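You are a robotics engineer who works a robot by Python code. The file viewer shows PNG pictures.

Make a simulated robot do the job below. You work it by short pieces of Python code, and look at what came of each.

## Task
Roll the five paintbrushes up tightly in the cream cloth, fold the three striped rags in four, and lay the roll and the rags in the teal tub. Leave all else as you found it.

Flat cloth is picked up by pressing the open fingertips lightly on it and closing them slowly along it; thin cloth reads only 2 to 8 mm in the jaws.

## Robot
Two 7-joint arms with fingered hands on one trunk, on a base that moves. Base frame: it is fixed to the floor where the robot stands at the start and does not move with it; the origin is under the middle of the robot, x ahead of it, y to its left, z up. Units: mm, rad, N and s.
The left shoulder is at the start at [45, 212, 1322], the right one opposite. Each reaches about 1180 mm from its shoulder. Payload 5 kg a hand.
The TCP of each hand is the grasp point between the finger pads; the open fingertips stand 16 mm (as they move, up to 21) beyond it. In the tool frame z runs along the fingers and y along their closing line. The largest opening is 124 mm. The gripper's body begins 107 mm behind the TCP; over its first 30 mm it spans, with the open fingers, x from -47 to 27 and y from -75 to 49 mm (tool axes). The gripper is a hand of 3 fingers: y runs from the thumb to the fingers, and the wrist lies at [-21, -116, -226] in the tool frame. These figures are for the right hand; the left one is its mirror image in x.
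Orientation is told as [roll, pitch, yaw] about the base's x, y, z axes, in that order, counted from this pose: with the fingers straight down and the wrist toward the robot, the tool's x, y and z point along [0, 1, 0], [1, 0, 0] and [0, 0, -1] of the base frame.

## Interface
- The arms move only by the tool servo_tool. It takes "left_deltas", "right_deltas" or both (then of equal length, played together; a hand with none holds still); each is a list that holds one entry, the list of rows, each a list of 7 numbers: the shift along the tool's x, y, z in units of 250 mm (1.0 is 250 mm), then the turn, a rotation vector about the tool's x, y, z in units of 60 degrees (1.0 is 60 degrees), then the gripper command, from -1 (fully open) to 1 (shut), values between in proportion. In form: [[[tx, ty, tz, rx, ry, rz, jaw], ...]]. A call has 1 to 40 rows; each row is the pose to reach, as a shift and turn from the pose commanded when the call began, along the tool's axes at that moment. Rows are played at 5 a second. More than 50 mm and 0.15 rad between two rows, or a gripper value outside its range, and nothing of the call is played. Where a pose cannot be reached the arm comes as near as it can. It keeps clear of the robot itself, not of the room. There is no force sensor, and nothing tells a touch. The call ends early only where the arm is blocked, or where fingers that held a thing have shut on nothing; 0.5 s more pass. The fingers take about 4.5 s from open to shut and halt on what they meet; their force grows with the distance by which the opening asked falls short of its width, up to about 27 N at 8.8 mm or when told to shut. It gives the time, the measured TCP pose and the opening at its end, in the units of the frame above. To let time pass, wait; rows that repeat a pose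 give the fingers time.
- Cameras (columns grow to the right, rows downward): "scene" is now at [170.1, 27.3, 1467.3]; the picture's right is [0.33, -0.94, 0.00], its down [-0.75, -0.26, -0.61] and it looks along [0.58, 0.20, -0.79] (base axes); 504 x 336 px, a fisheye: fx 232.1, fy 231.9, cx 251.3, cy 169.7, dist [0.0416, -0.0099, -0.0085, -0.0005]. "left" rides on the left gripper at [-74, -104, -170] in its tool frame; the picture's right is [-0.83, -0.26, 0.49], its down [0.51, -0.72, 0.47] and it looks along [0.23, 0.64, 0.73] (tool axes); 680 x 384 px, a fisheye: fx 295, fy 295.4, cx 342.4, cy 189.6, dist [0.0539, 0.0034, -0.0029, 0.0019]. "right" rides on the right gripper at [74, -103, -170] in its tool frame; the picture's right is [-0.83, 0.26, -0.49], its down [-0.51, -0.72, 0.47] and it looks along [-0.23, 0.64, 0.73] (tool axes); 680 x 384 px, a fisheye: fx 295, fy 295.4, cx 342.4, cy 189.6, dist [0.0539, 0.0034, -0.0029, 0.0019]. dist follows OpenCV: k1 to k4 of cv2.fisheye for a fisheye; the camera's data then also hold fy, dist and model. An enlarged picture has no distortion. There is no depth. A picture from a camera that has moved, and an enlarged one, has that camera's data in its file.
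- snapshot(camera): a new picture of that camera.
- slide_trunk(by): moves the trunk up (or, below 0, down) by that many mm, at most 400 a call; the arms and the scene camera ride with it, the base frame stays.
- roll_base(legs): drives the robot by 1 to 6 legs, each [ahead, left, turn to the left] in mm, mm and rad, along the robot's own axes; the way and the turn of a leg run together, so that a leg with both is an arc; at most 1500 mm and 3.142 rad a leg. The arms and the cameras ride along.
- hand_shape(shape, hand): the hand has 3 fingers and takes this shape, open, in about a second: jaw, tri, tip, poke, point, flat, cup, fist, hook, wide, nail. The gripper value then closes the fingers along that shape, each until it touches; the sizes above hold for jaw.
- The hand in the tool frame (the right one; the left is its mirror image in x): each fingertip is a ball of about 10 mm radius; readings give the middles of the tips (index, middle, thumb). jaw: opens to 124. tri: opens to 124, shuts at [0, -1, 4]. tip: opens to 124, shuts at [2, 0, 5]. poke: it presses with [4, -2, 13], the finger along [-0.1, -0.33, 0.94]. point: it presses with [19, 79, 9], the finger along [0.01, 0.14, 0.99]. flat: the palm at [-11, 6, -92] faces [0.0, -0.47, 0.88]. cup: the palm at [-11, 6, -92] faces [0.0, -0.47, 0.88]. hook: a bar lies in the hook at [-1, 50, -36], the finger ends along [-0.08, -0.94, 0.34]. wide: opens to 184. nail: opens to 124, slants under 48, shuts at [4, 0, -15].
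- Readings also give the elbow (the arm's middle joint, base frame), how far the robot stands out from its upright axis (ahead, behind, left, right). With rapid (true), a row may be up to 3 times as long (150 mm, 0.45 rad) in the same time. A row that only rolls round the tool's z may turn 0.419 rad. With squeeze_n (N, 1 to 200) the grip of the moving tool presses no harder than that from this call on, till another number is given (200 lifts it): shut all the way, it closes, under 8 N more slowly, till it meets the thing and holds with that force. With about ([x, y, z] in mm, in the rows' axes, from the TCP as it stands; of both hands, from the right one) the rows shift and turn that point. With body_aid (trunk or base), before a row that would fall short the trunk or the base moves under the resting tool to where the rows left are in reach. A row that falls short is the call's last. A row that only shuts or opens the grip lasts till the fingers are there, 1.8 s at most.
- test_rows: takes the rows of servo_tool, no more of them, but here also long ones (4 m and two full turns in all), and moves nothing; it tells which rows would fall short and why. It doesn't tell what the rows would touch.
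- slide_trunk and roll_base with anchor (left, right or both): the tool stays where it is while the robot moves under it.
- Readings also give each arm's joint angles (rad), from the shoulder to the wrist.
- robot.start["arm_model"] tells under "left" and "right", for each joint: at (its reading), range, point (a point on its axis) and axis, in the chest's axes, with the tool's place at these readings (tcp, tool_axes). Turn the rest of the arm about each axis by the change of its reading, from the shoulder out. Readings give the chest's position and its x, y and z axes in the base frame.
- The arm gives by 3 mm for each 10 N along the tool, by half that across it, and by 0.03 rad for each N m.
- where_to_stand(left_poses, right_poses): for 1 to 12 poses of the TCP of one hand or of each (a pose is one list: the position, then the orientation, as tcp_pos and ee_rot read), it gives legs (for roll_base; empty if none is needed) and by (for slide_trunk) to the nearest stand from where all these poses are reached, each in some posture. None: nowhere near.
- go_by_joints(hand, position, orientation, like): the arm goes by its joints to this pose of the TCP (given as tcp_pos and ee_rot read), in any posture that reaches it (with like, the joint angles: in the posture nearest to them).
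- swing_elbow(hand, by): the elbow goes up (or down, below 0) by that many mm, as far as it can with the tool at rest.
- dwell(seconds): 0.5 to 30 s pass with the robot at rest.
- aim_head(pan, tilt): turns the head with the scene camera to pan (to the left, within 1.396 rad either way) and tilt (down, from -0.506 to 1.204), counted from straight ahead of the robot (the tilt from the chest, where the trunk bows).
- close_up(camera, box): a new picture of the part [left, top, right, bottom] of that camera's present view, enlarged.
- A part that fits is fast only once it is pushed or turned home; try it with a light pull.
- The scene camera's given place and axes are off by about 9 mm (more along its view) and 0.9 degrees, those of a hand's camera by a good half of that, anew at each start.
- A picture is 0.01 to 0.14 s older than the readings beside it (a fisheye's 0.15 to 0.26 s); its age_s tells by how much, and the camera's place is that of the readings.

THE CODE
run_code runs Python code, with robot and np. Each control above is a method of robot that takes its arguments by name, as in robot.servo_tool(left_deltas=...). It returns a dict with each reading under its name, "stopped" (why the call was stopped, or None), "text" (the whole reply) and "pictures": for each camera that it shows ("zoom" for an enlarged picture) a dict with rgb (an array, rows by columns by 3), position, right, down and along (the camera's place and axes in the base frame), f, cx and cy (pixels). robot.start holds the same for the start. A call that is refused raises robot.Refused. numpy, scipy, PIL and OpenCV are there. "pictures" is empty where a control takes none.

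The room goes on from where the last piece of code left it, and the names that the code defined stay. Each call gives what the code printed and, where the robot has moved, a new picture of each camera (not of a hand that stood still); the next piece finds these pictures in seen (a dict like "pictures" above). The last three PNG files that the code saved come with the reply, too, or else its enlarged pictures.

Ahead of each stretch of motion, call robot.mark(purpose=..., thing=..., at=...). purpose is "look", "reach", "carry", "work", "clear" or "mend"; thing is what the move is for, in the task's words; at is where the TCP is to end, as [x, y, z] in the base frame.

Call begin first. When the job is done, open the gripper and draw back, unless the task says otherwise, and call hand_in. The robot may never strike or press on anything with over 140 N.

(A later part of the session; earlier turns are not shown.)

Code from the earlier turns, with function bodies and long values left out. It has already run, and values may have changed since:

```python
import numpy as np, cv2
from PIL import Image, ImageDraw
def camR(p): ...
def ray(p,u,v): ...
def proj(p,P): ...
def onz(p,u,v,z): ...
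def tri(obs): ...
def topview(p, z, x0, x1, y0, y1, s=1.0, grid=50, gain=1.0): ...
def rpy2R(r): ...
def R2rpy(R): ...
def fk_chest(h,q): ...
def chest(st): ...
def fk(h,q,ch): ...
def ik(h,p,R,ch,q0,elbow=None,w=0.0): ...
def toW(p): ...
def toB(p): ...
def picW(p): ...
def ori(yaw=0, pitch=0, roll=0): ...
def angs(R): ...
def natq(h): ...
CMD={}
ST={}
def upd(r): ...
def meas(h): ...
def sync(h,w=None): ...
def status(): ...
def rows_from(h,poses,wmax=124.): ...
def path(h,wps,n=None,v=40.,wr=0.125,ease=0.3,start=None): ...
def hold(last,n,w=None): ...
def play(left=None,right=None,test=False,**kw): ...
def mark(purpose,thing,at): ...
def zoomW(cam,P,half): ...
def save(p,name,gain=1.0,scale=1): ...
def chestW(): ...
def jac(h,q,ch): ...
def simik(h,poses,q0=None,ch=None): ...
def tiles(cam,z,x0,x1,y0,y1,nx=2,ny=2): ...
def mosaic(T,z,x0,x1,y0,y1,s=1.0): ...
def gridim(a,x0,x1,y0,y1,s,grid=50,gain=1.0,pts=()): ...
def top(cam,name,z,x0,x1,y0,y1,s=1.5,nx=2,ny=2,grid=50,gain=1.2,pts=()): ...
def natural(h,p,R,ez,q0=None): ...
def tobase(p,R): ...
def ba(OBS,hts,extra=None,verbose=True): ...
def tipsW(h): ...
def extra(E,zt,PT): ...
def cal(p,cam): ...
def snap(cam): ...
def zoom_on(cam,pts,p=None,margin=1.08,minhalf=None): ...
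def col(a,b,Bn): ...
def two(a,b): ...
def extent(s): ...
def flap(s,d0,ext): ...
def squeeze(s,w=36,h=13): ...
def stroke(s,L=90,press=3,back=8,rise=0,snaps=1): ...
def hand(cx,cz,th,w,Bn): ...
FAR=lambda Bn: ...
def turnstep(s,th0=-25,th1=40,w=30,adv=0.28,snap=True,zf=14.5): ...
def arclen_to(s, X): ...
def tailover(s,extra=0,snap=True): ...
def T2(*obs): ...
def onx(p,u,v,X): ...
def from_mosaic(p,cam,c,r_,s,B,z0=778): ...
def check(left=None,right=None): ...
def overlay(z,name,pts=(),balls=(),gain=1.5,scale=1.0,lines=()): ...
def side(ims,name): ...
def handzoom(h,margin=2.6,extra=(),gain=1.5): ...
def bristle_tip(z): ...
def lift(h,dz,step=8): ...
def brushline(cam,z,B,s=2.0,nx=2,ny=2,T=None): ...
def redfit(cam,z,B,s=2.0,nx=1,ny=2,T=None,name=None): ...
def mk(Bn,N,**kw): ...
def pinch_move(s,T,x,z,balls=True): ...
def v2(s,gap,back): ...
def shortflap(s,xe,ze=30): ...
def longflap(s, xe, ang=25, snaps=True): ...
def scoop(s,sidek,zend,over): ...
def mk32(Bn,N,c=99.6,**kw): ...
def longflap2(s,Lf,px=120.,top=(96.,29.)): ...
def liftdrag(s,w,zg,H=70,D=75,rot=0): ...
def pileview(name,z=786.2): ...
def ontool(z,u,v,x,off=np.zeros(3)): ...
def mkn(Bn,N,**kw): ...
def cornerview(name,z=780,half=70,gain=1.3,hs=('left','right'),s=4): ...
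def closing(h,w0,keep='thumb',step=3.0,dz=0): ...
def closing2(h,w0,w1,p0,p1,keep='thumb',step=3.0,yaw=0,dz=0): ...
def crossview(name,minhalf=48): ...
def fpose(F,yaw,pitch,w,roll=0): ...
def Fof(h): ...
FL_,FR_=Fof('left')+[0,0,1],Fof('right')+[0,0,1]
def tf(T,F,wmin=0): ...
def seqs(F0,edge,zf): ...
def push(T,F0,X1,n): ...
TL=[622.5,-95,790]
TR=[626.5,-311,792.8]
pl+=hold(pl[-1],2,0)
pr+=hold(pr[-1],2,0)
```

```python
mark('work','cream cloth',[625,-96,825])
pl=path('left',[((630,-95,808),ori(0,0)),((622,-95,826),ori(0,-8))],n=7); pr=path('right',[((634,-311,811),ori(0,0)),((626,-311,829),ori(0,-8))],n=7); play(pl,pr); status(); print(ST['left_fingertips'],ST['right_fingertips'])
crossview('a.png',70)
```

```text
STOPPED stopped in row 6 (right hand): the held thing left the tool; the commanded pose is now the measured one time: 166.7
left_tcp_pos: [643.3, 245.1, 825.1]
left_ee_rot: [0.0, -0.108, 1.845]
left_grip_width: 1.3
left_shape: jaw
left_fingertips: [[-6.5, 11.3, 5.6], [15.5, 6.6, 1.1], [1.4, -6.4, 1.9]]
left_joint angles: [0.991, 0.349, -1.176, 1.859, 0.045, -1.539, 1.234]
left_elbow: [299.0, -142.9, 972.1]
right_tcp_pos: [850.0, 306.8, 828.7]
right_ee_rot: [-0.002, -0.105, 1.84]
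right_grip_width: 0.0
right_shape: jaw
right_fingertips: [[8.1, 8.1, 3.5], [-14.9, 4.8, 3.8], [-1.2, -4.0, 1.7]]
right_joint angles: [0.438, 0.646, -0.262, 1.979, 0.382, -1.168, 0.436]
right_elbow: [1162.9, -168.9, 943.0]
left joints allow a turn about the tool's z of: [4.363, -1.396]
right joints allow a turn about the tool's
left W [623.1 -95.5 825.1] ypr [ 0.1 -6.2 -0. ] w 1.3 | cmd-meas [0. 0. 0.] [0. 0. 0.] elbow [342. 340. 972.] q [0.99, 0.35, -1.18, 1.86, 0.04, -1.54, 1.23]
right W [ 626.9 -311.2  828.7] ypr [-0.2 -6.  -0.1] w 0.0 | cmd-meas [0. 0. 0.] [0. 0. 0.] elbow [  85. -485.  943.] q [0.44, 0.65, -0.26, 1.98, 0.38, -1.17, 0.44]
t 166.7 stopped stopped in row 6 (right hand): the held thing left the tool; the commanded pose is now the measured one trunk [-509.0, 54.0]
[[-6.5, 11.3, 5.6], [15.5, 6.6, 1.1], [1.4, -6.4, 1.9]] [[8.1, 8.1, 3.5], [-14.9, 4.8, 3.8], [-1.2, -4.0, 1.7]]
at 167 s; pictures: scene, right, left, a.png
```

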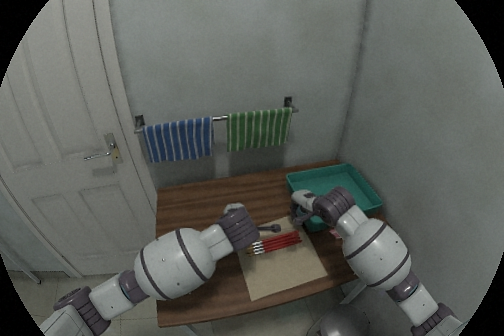

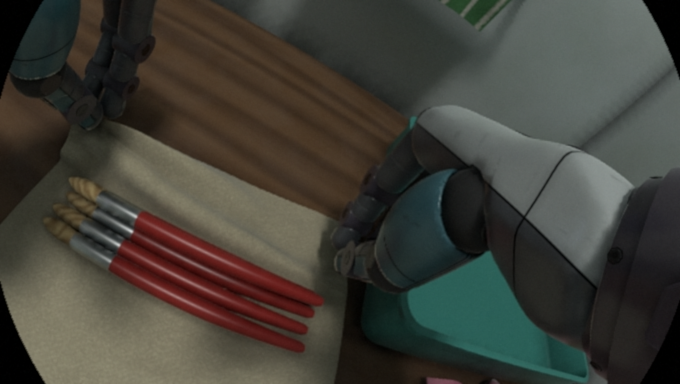

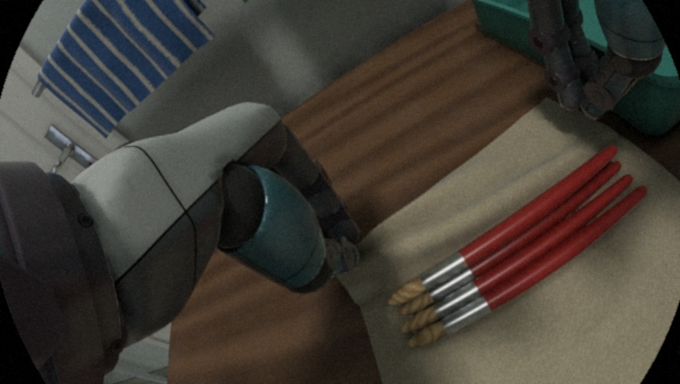

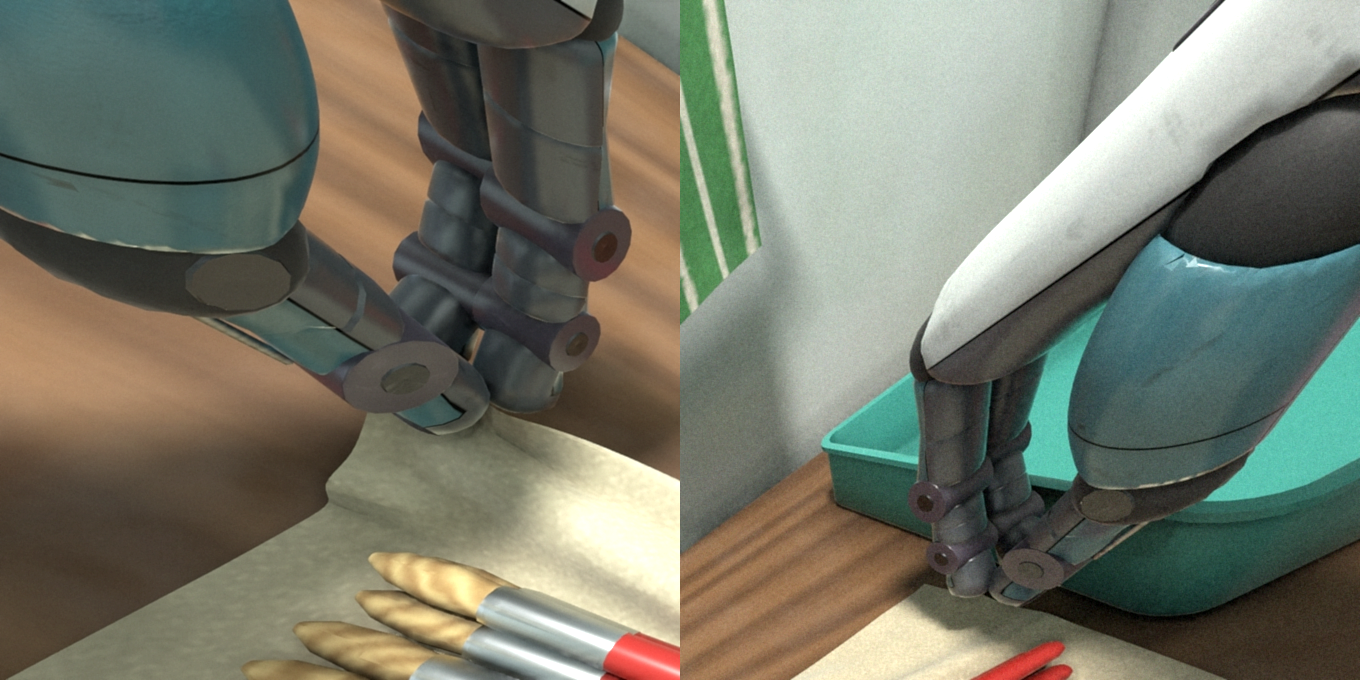

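```python
Bf=(560,720,-370,-50)
ims=[gridim(mosaic(tiles(c,781,*Bf,1,3),781,*Bf,2.1),*Bf,2.1,gain=1.4,grid=20) for c in ('left','right','scene')]
o=Image.new('RGB',(ims[0].width*2,ims[0].height*2)); o.paste(ims[0],(0,0)); o.paste(ims[1],(ims[0].width,0)); o.paste(ims[2],(0,ims[0].height)); o.save('a.png')
```

```text
at 167 s; pictures: a.png
```

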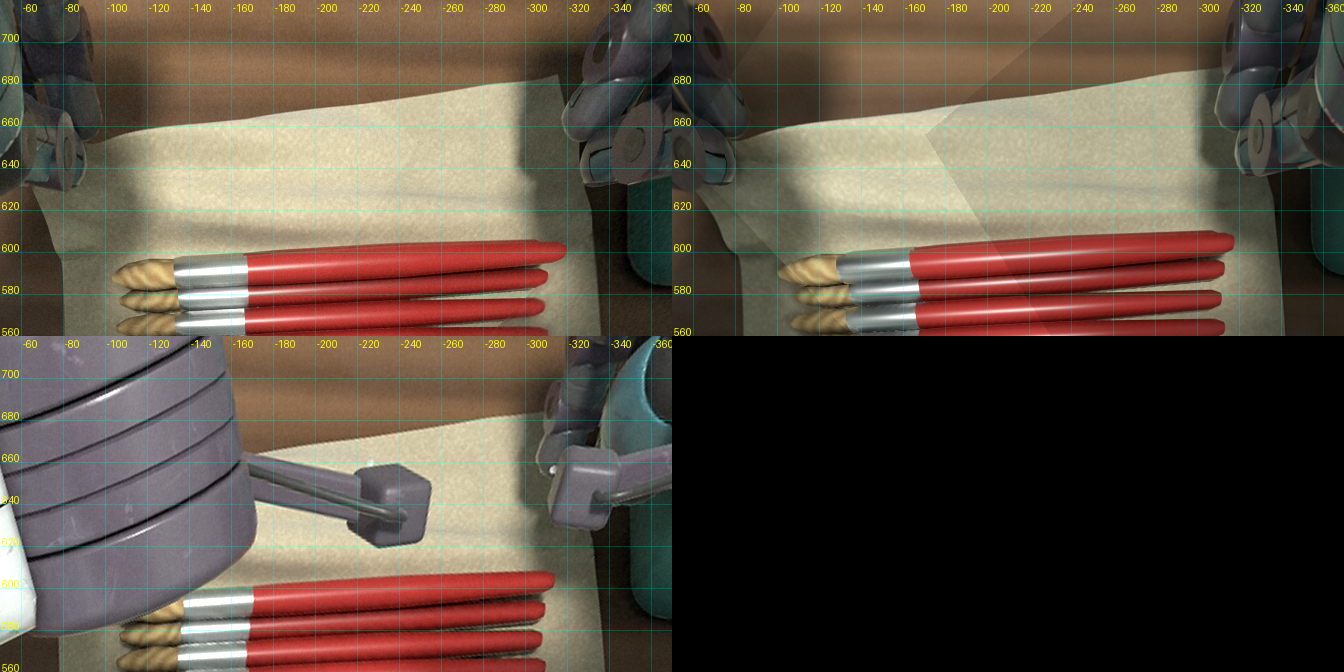

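```python
mark('mend','cream cloth',[668,-262,830])
print(CMD['left'][2])
pl=path('left',[((610,-100,852),ori(0,-8),0)],n=8)
pr=path('right',[((660,-285,835),ori(0,0),45),((668,-262,830),ori(0,0),52)],n=8); play(pl,pr); status()
Bf=(560,720,-370,-50)
ims=[gridim(mosaic(tiles(c,781,*Bf,1,3),781,*Bf,2.1),*Bf,2.1,gain=1.4,grid=20) for c in ('left','right')]; side(ims,'a.png')
zl=snap('left'); zr=snap('right')
```

```text
0.0
left W [ 609.9 -100.2  851.6] ypr [ 0.1 -7.8  0.2] w 1.3 | cmd-meas [0.1 0.2 0.4] [-0.2 -0.2 -0.1] elbow [343. 337. 972.] q [0.99, 0.34, -1.18, 1.92, 0.02, -1.6, 1.23]
right W [ 668.6 -261.8  830.2] ypr [-0.1 -0.3  0. ] w 43.8 | cmd-meas [-0.6 -0.2 -0.2] [0.  0.3 0.1] elbow [ 157. -446.  936.] q [0.61, 0.55, -0.36, 1.87, 0.38, -1.32, 0.43]
t 168.8 stopped None trunk [-509.0, 54.0]
at 169 s; pictures: scene, right, left, a.png
```

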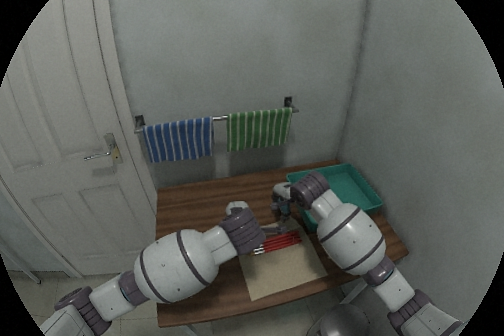

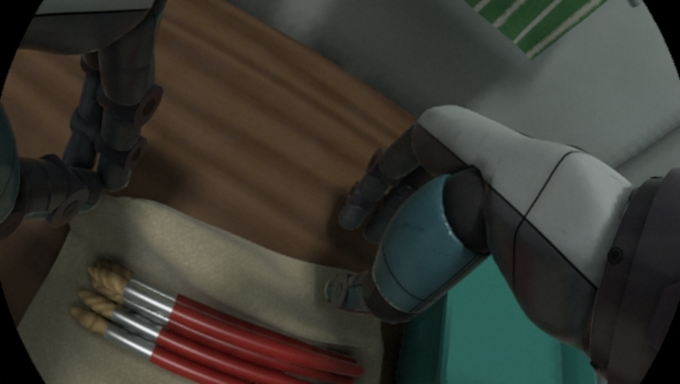

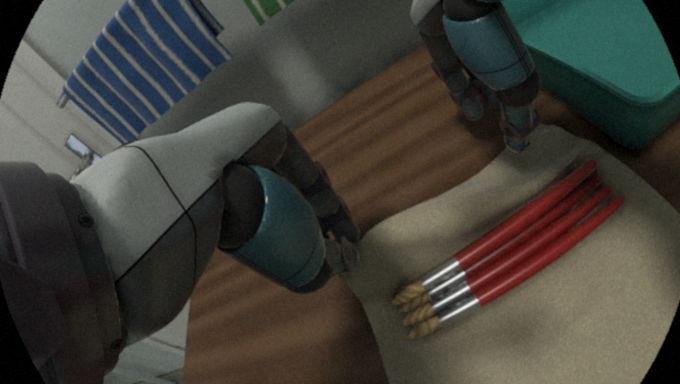

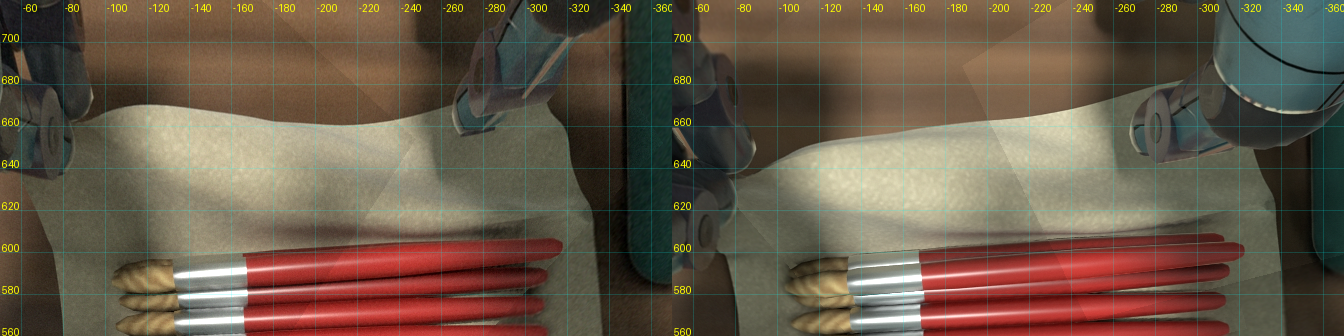

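```python
pl=path('left',[((583,-103,853),ori(0,-12),0)],n=6); play(pl); status()
def creammask(a):
    a=a.astype(float); return (a[...,1]>0.86*a[...,0])&(a[...,2]<0.92*a[...,1])&(a[...,1]>60)
def edge3d(ys,x0=590,x1=720,dxr=4.5):
    Bf=(x0,x1,-350,-90); TL=tiles('left',800,*Bf,1,2); TR=tiles('right',800,*Bf,1,2); out=[]
    for z in np.arange(778,860,3.):
        e=[]
        for T,dx in((TL,0),(TR,dxr)):
            m=creammask(cv2.GaussianBlur(mosaic(T,z,x0-40+dx,x1+dx,-350,-90,1.0),(3,3),0)); m=cv2.morphologyEx(m.astype(np.uint8),cv2.MORPH_OPEN,np.ones((5,5),np.uint8))
            e.append([x1-np.argmax(m[:,int(-90-y)]) for y in ys])
        out.append((z,np.array(e[0]),np.array(e[1])))
    for i,y in enumerate(ys):
        k=np.argmin([abs(o[1][i]-o[2][i]) for o in out]); print(y,'z',out[k][0],'X',out[k][1][i],out[k][2][i])
edge3d([-140,-160,-180,-200,-220,-240,-255])
Bf=(560,720,-370,-50)
ims=[gridim(mosaic(tiles(c,781,*Bf,1,3),781,*Bf,2.1),*Bf,2.1,gain=1.4,grid=20) for c in ('left','right')]; side(ims,'a.png')
```

```text
left W [ 583.7 -103.   853. ] ypr [ -0.  -12.    0.1] w 1.3 | cmd-meas [-0.7  0.   0. ] [-0.1 -0.  -0. ] elbow [332. 343. 964.] q [0.96, 0.36, -1.23, 1.99, -0.09, -1.62, 1.28]
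right W [ 668.6 -262.1  830.3] ypr [-0.1 -0.3  0.1] w 50.9 | cmd-meas [-0.6  0.1 -0.3] [-0.1  0.3  0.1] elbow [ 157. -446.  936.] q [0.61, 0.55, -0.36, 1.87, 0.38, -1.32, 0.43]
t 170.4 stopped None trunk [-509.0, 54.0]
-140 z 829.0 X 608 608
-160 z 814.0 X 620 620
-180 z 799.0 X 631 631
-200 z 784.0 X 643 642
-220 z 778.0 X 650 649
-240 z 778.0 X 655 656
-255 z 778.0 X 659 661
at 170 s; pictures: scene, right, left, a.png
```

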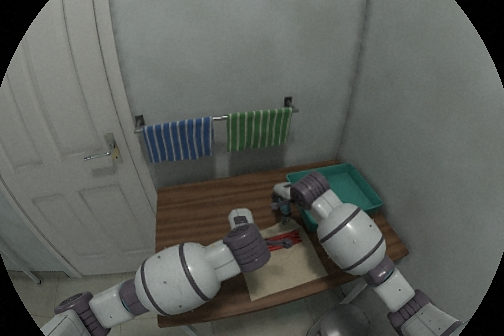

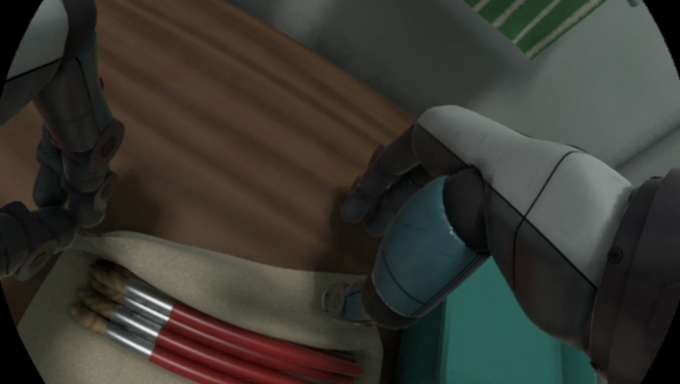

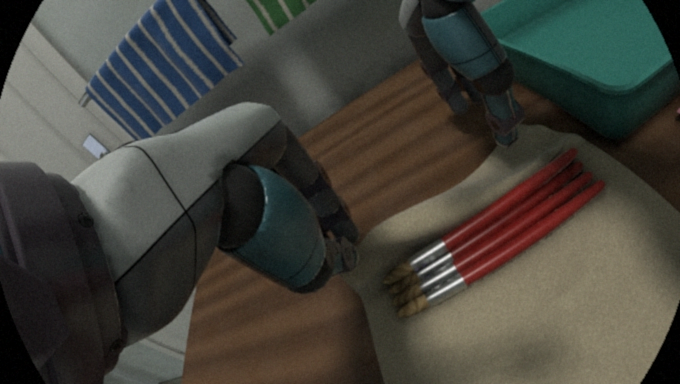

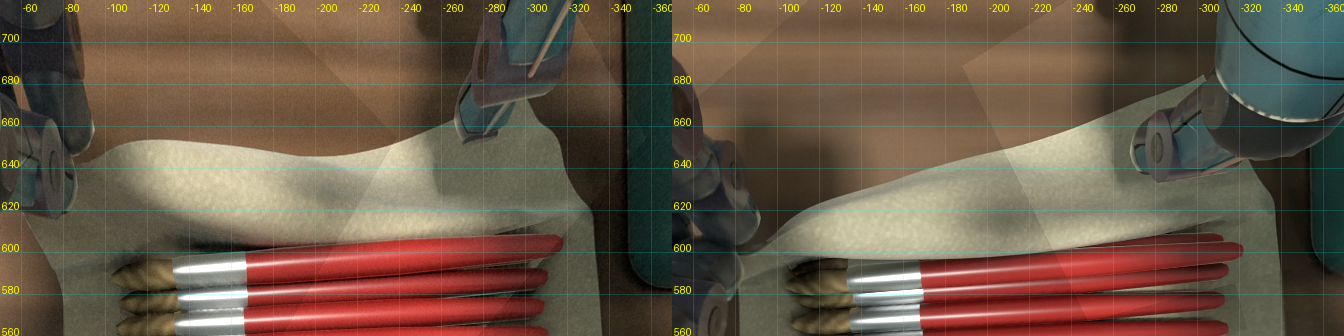

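```python
mark('mend','cream cloth',[650,-307,797])
TR=[638,-307,793]; F0=[696,-307,790.3]
e=tf(TR,F0)
pr=path('right',[(e[0]+[0,0,18],e[1],e[2]),e],n=9); play(right=pr); status(); print(tipsW('right'))
za=overlay(zoom_on('left',[meas('right')[0]+[0,0,-10]],minhalf=42),None,gain=1.7)
pr=push(TR,F0,672,8)[1:]; play(right=pr); status(); print(tipsW('right'))
side([za,overlay(zoom_on('left',[meas('right')[0]+[0,0,-10]],minhalf=42),None,gain=1.7)],'a.png')
```

```text
left W [ 583.  -103.   852.9] ypr [ -0.1 -12.    0.1] w 1.3 | cmd-meas [0.  0.  0.1] [-0.1 -0.   0.1] elbow [332. 343. 964.] q [0.96, 0.35, -1.23, 1.99, -0.09, -1.62, 1.28]
right W [ 668.1 -307.1  799.4] ypr [-0.1  2.2 -0.1] w 40.4 | cmd-meas [-0.9  0.1 -3.3] [0.1 0.5 0.1] elbow [ 148. -462.  943.] q [0.59, 0.58, -0.34, 1.79, 0.44, -1.26, 0.37]
t 172.6 stopped None trunk [-509.0, 54.0]
[[ 695.6 -299.3  794.4]
 [ 697.4 -322.4  793.2]
 [ 638.1 -307.3  797.7]]
left W [ 583.3 -102.9  852.9] ypr [ -0.1 -12.    0.1] w 1.3 | cmd-meas [-0.3 -0.1  0.1] [-0.1 -0.   0.1] elbow [332. 343. 964.] q [0.97, 0.35, -1.23, 1.99, -0.09, -1.62, 1.28]
right W [ 656.3 -307.1  798.2] ypr [-0.2  4.5  0.3] w 12.3 | cmd-meas [-0.9  0.1 -2.1] [-0.3  0.1  0.2] elbow [ 146. -465.  944.] q [0.59, 0.59, -0.33, 1.8, 0.47, -1.3, 0.37]
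t 174.7 stopped None trunk [-509.0, 54.0]
[[ 666.4 -299.2  794.7]
 [ 669.5 -323.3  792.8]
 [ 643.5 -305.7  797.6]]
at 175 s; pictures: scene, right, a.png
```

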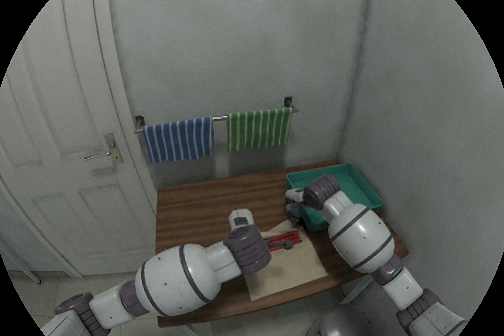

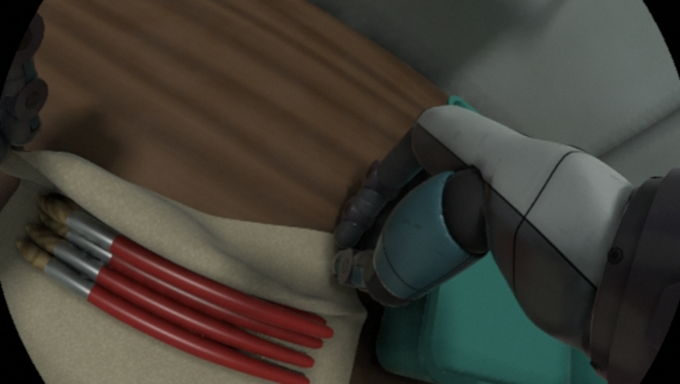

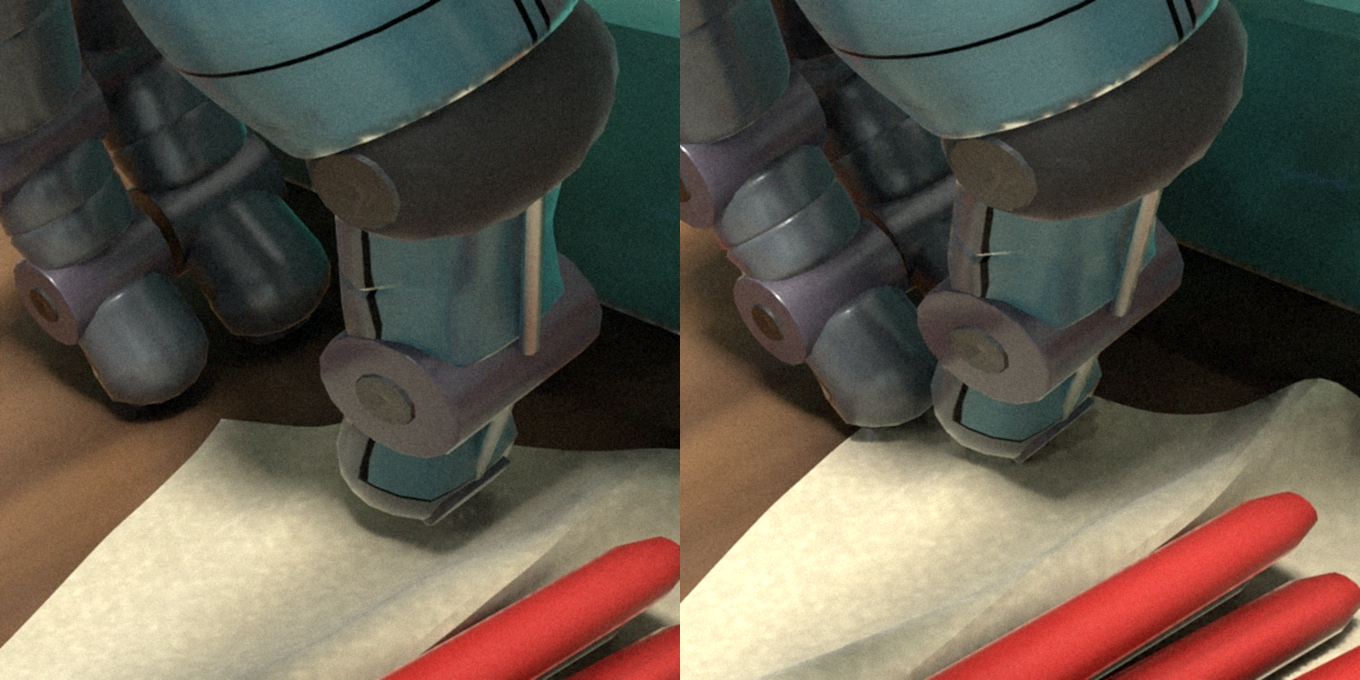

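```python
def lev(T,F,z,pitch):
    """pose with the tips over T and F (x,y), TCP height z, given pitch"""
    T=np.asarray(T,float); F=np.asarray(F,float); d=F-T; L=np.linalg.norm(d); R=ori(np.degrees(np.arctan2(d[1],d[0])),pitch)
    return [np.array([*(T+F)/2,z]),R,max(L-19,0)]
p,R,w=CMD['right']
pr=[[p+[d,0,1],R,w] for d in (3,7,11,14)]
e=lev([628,-320],[692,-307],796.2,-1.3)
pr+=path('right',[(p+[14,0,9],None,25),(e[0]+[0,0,9],e[1],e[2]),e],start=pr[-1],n=9); play(right=pr); status(); print(tipsW('right'))
za=overlay(zoom_on('left',[meas('right')[0]+[0,0,-10]],minhalf=42),None,gain=1.7); zb=overlay(zoom_on('right',[meas('right')[0]+[0,0,-10]],minhalf=75),None,gain=1.9)
side([za,zb],'a.png')
```

```text
left W [ 583.2 -102.7  852.9] ypr [ -0.1 -12.    0.1] w 1.3 | cmd-meas [-0.2 -0.3  0.1] [-0.1 -0.   0.1] elbow [332. 343. 964.] q [0.96, 0.35, -1.23, 1.99, -0.09, -1.62, 1.28]
right W [ 660.7 -313.4  799.2] ypr [11.5 -1.2  0.2] w 44.5 | cmd-meas [-0.7 -0.1 -3. ] [-0.2 -0.1 -0. ] elbow [ 129. -489.  957.] q [0.56, 0.66, -0.33, 1.79, 0.61, -1.12, 0.17]
t 177.8 stopped None trunk [-509.0, 54.0]
[[ 691.3 -299.5  795. ]
 [ 696.3 -322.4  794.8]
 [ 628.7 -321.1  795.1]]
at 178 s; pictures: scene, right, a.png
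```

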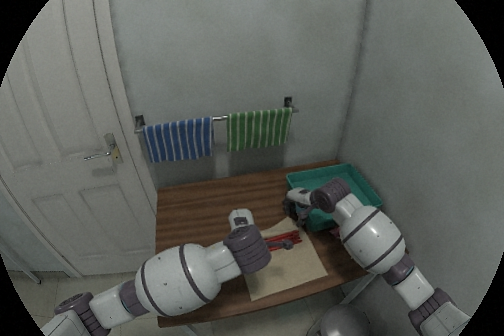

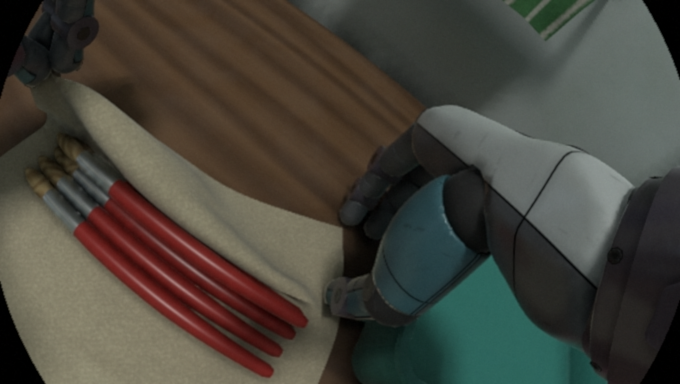

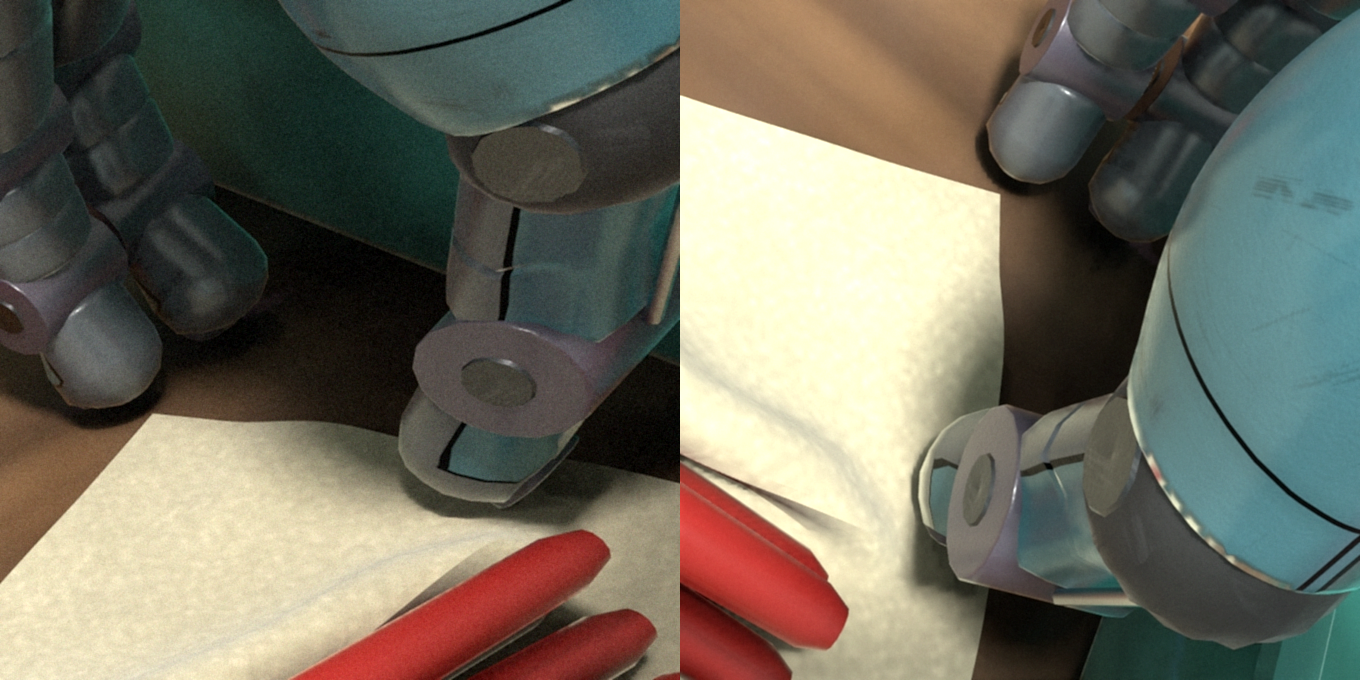

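```python
def pinch_rows(T,F,z,w_end,fixed='T',step=2.5,bias=0.0):
    T=np.asarray(T,float); F=np.asarray(F,float); L=np.linalg.norm(F-T); u=(F-T)/L; out=[]
    n=int(np.ceil((L-19-w_end)/step))
    for w in np.linspace(L-19,w_end,n+1):
        s=w+19; D=np.interp(w,[0,12,28,45,124],[-2.4,-2.4,-1.4,-0.4,-0.4])+bias
        t,f={'T':(T,T+u*s),'F':(F-u*s,F),None:((T+F)/2-u*s/2,(T+F)/2+u*s/2)}[fixed]
        out.append(lev(t,f,z+D*0.3,np.degrees(np.arcsin(D/max(s,30)))))
    return out
pr=pinch_rows([628,-320],[692,-307],796.2,15); play(right=pr); status(); print(tipsW('right'))
za=overlay(zoom_on('left',[meas('right')[0]+[0,0,-10]],minhalf=42),None,gain=1.7); zb=overlay(zoom_on('right',[meas('right')[0]+[0,0,-10]],minhalf=75),None,gain=1.9)
side([za,zb],'a.png')
```

```text
left W [ 583.4 -102.9  853. ] ypr [ -0.1 -12.    0.1] w 1.3 | cmd-meas [-0.4 -0.1  0. ] [-0.1 -0.   0.1] elbow [332. 343. 964.] q [0.97, 0.35, -1.23, 1.99, -0.09, -1.62, 1.28]
right W [ 644.8 -315.8  796.5] ypr [11.7 -3.9  0.1] w 13.3 | cmd-meas [-0.2 -0.8 -1. ] [-0.1  0.1 -0.2] elbow [ 102. -495.  955.] q [0.49, 0.68, -0.3, 1.84, 0.59, -1.06, 0.17]
t 181.1 stopped None trunk [-509.0, 54.0]
[[ 655.8 -305.   794.2]
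 [ 661.4 -328.8  794.8]
 [ 639.1 -316.6  796.8]]
at 181 s; pictures: scene, right, a.png
```

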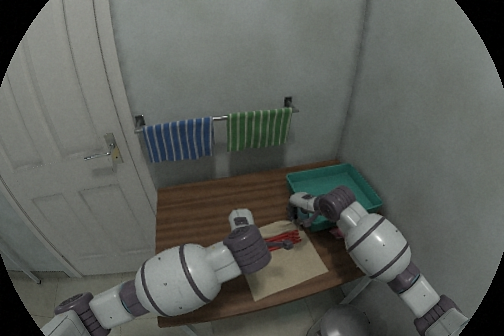

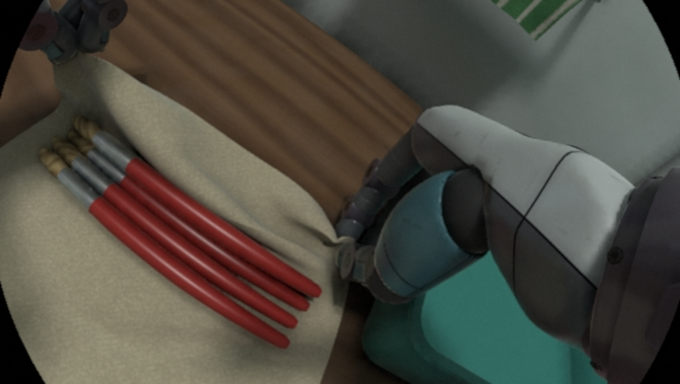

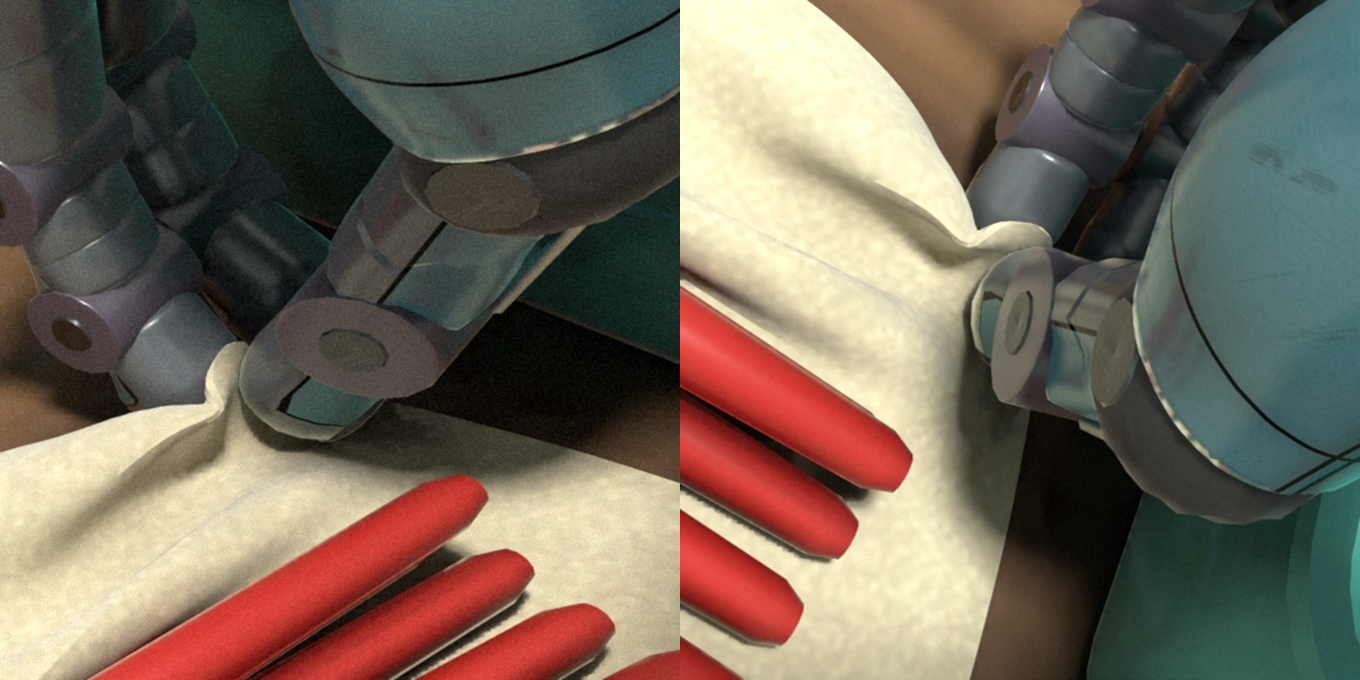

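```python
import inspect
status()
print(CMD)
```

```text
left W [ 583.4 -102.9  853. ] ypr [ -0.1 -12.    0.1] w 1.3 | cmd-meas [-0.4 -0.1  0. ] [-0.1 -0.   0.1] elbow [332. 343. 964.] q [0.97, 0.35, -1.23, 1.99, -0.09, -1.62, 1.28]
right W [ 644.8 -315.8  796.5] ypr [11.7 -3.9  0.1] w 13.3 | cmd-meas [-0.2 -0.8 -1. ] [-0.1  0.1 -0.2] elbow [ 102. -495.  955.] q [0.49, 0.68, -0.3, 1.84, 0.59, -1.06, 0.17]
t 181.1 stopped None trunk [-509.0, 54.0]
{'left': [array([ 583., -103.,  853.]), array([[ 0. ,  1. ,  0.2],
       [ 1. , -0. ,  0. ],
       [ 0. ,  0.2, -1. ]]), np.float64(0.0)], 'right': [array([ 644.7, -316.6,  795.5]), array([[-0.2,  1. ,  0.1],
       [ 1. ,  0.2,  0. ],
       [ 0. ,  0.1, -1. ]]), np.float64(15.000000000000028)]}
at 181 s; pictures: none, as the robot has not moved
```

```python
crossview('cv.png')
p=snap('scene'); save(p['rgb'],'scene.png') if False else None
from PIL import Image
Image.fromarray(p['rgb']).resize((1008,672)).save('scene.png')
z=zoom_on('scene',[(380,-50,780),(720,-50,780),(720,-380,780),(380,-380,780),(583,-103,900)])
Image.fromarray(z['rgb']).save('zs.png')
print(z['rgb'].shape)
```

```text
(504, 504, 3)
at 181 s; pictures: cv.png, scene.png, zs.png
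```

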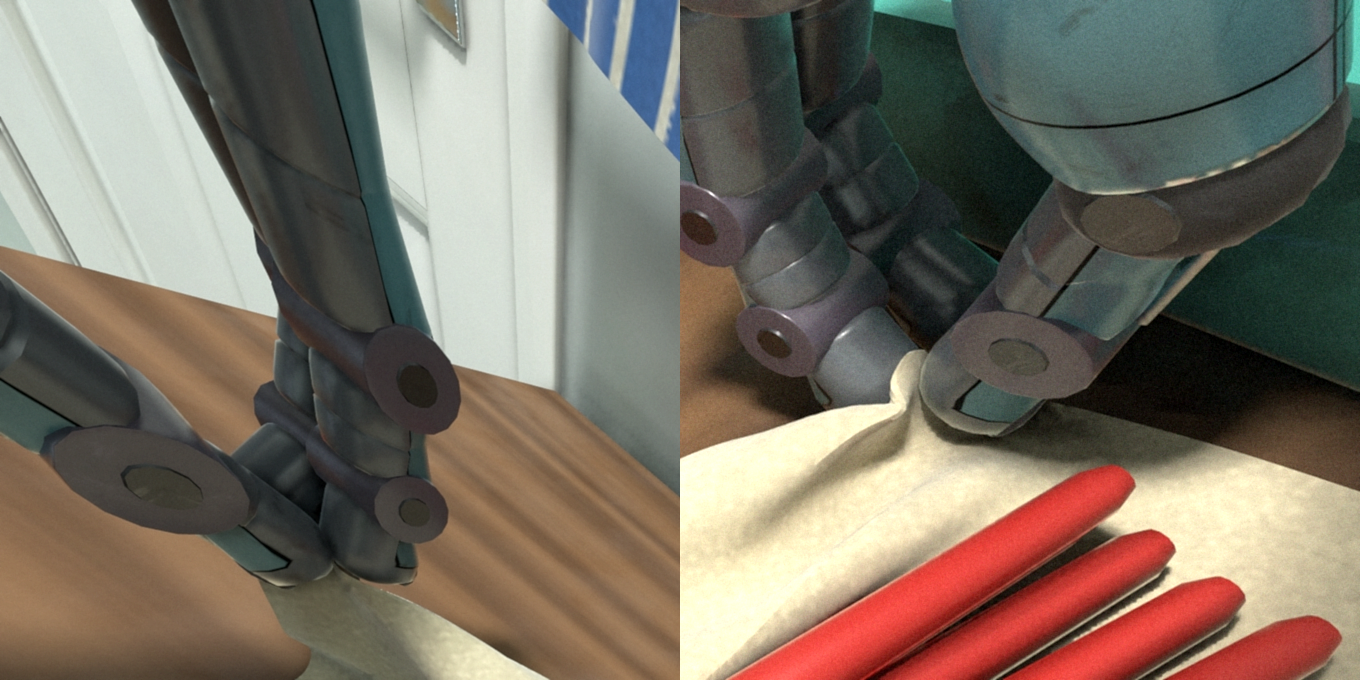

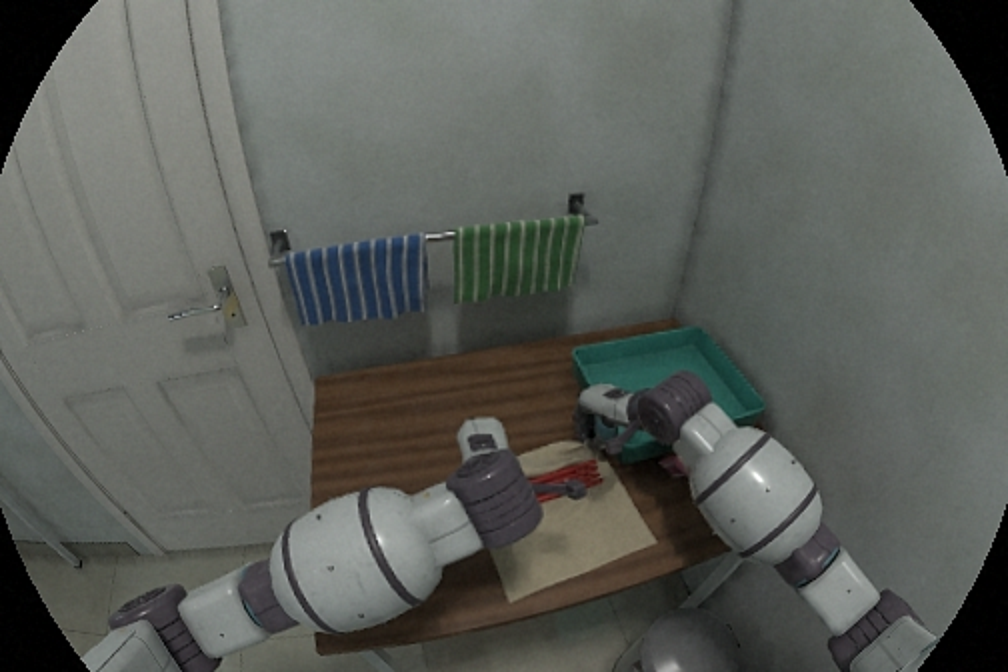

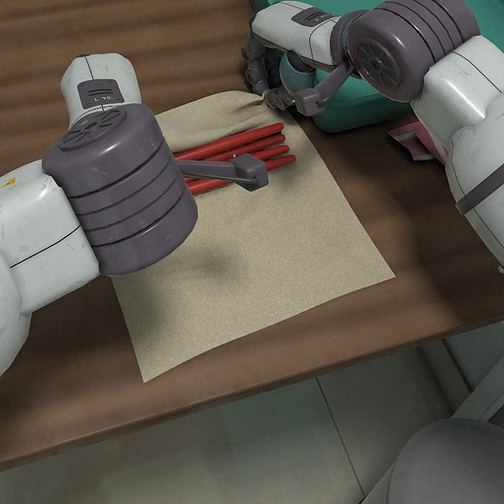

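```python
print(tipsW('right'))
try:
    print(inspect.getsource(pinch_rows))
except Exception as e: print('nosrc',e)
rows=pinch_rows((628,-320),(690,-307.4),796.2,0,fixed='T')
print(type(rows),len(rows))
for r in rows[-12:]:
    print(np.round(r[0],1),np.round(angs(r[1]),1),round(r[2],1))
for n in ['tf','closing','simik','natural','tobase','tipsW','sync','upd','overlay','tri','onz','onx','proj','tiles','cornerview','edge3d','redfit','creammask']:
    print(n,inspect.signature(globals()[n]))
```

```text
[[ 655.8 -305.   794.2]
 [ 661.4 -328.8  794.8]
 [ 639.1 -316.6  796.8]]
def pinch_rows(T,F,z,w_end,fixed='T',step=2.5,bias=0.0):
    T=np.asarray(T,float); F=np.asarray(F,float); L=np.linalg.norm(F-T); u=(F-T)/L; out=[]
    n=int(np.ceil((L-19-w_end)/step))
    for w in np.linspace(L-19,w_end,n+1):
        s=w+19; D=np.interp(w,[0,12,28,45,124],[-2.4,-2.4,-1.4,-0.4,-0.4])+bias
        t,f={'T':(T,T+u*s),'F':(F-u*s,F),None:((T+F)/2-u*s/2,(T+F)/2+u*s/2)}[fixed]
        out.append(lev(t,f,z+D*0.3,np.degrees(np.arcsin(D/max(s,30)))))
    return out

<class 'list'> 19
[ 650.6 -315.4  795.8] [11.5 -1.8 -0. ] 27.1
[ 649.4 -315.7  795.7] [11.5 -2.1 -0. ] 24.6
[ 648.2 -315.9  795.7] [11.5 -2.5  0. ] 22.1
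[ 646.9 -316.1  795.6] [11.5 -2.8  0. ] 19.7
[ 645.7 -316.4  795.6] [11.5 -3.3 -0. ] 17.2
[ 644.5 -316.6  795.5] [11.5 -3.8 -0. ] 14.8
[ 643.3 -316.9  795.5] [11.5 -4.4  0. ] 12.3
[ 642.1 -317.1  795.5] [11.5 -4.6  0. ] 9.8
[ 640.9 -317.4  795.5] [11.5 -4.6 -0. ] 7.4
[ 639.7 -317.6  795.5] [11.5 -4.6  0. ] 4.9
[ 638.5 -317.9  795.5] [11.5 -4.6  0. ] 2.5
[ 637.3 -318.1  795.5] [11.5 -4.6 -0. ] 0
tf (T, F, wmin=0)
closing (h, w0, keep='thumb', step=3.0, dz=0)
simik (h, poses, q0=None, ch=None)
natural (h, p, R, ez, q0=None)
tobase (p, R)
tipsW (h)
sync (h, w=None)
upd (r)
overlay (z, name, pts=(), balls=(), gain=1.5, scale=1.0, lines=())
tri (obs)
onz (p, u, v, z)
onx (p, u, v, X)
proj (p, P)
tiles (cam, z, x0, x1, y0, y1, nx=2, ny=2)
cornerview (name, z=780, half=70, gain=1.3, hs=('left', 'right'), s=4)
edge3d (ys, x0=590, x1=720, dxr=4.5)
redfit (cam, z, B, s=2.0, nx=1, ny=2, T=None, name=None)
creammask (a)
at 181 s; pictures: none, as the robot has not moved
```

```python
rows=pinch_rows((628,-320),(690,-307.4),796.2,0,fixed='T')[-6:]
rows=rows+hold(rows[-1],2)
mark('reach','far-right corner of the cream cloth',rows[-1][0])
r=play(right=rows)
status()
crossview('cv.png')
handzoom('right').save('hz.png')
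```

```text
left W [ 583.3 -102.7  853.2] ypr [ -0.  -12.    0.1] w 1.3 | cmd-meas [-0.3 -0.3 -0.2] [-0.1 -0.  -0. ] elbow [332. 343. 964.] q [0.97, 0.35, -1.23, 1.99, -0.09, -1.62, 1.28]
right W [ 637.1 -317.8  797.2] ypr [11.7 -4.6  0.1] w 2.5 | cmd-meas [ 0.2 -0.3 -1.7] [-0.1 -0.  -0.2] elbow [  92. -499.  956.] q [0.47, 0.69, -0.28, 1.86, 0.59, -1.04, 0.18]
t 183.2 stopped None trunk [-509.0, 54.0]
at 184 s; pictures: scene, right, cv.png, hz.png
```

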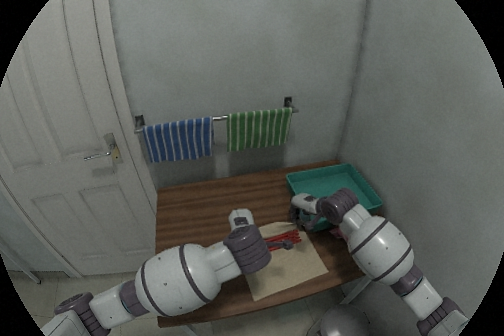

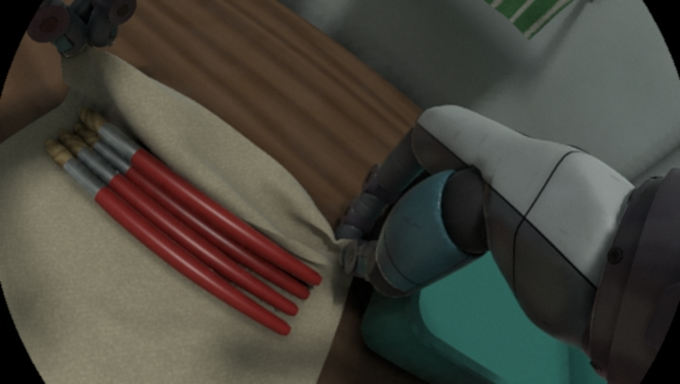

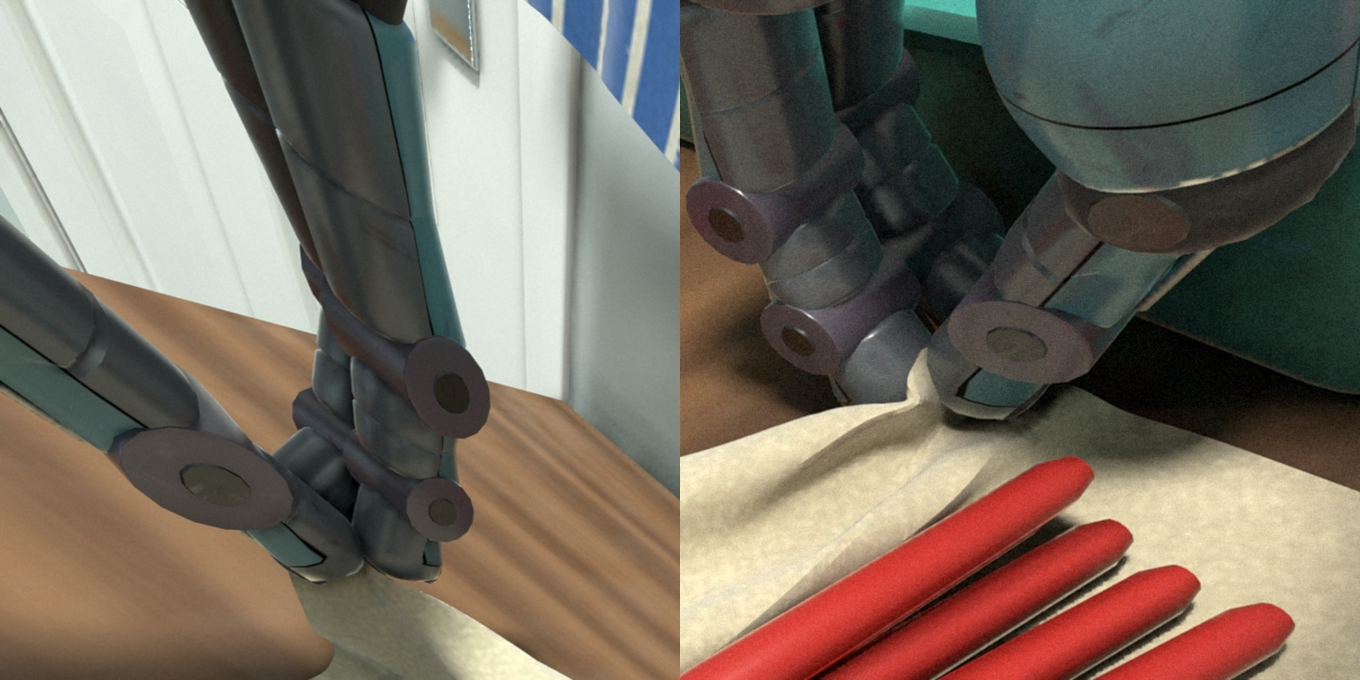

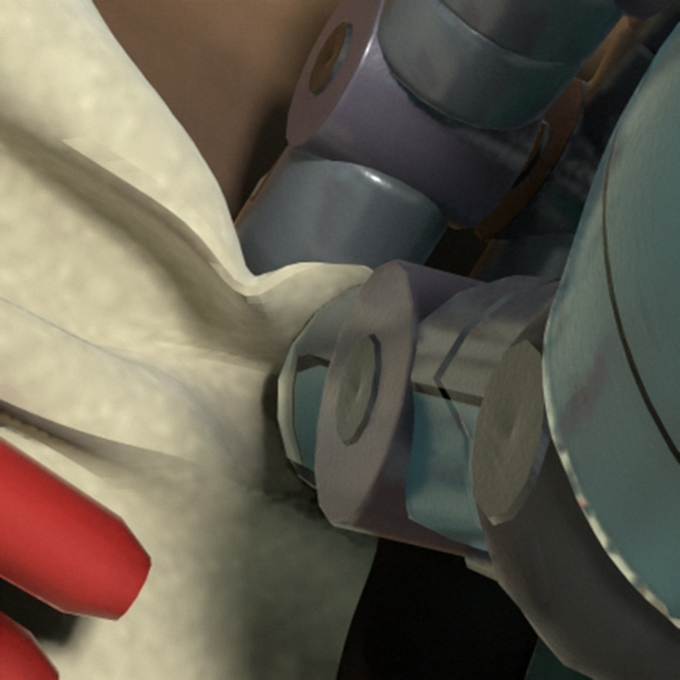

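```python
B=(500,700,-370,-50)
a=gridim(mosaic(tiles('right',787,*B,1,2),787,*B,3),*B,3,gain=1.4,grid=20,pts=tipsW('right')); a.save('tr.png')
b=gridim(mosaic(tiles('left',787,*B,1,2),787,*B,3),*B,3,gain=1.4,grid=20,pts=tipsW('right')); b.save('tl.png')
```

```text
at 184 s; pictures: tr.png, tl.png
```

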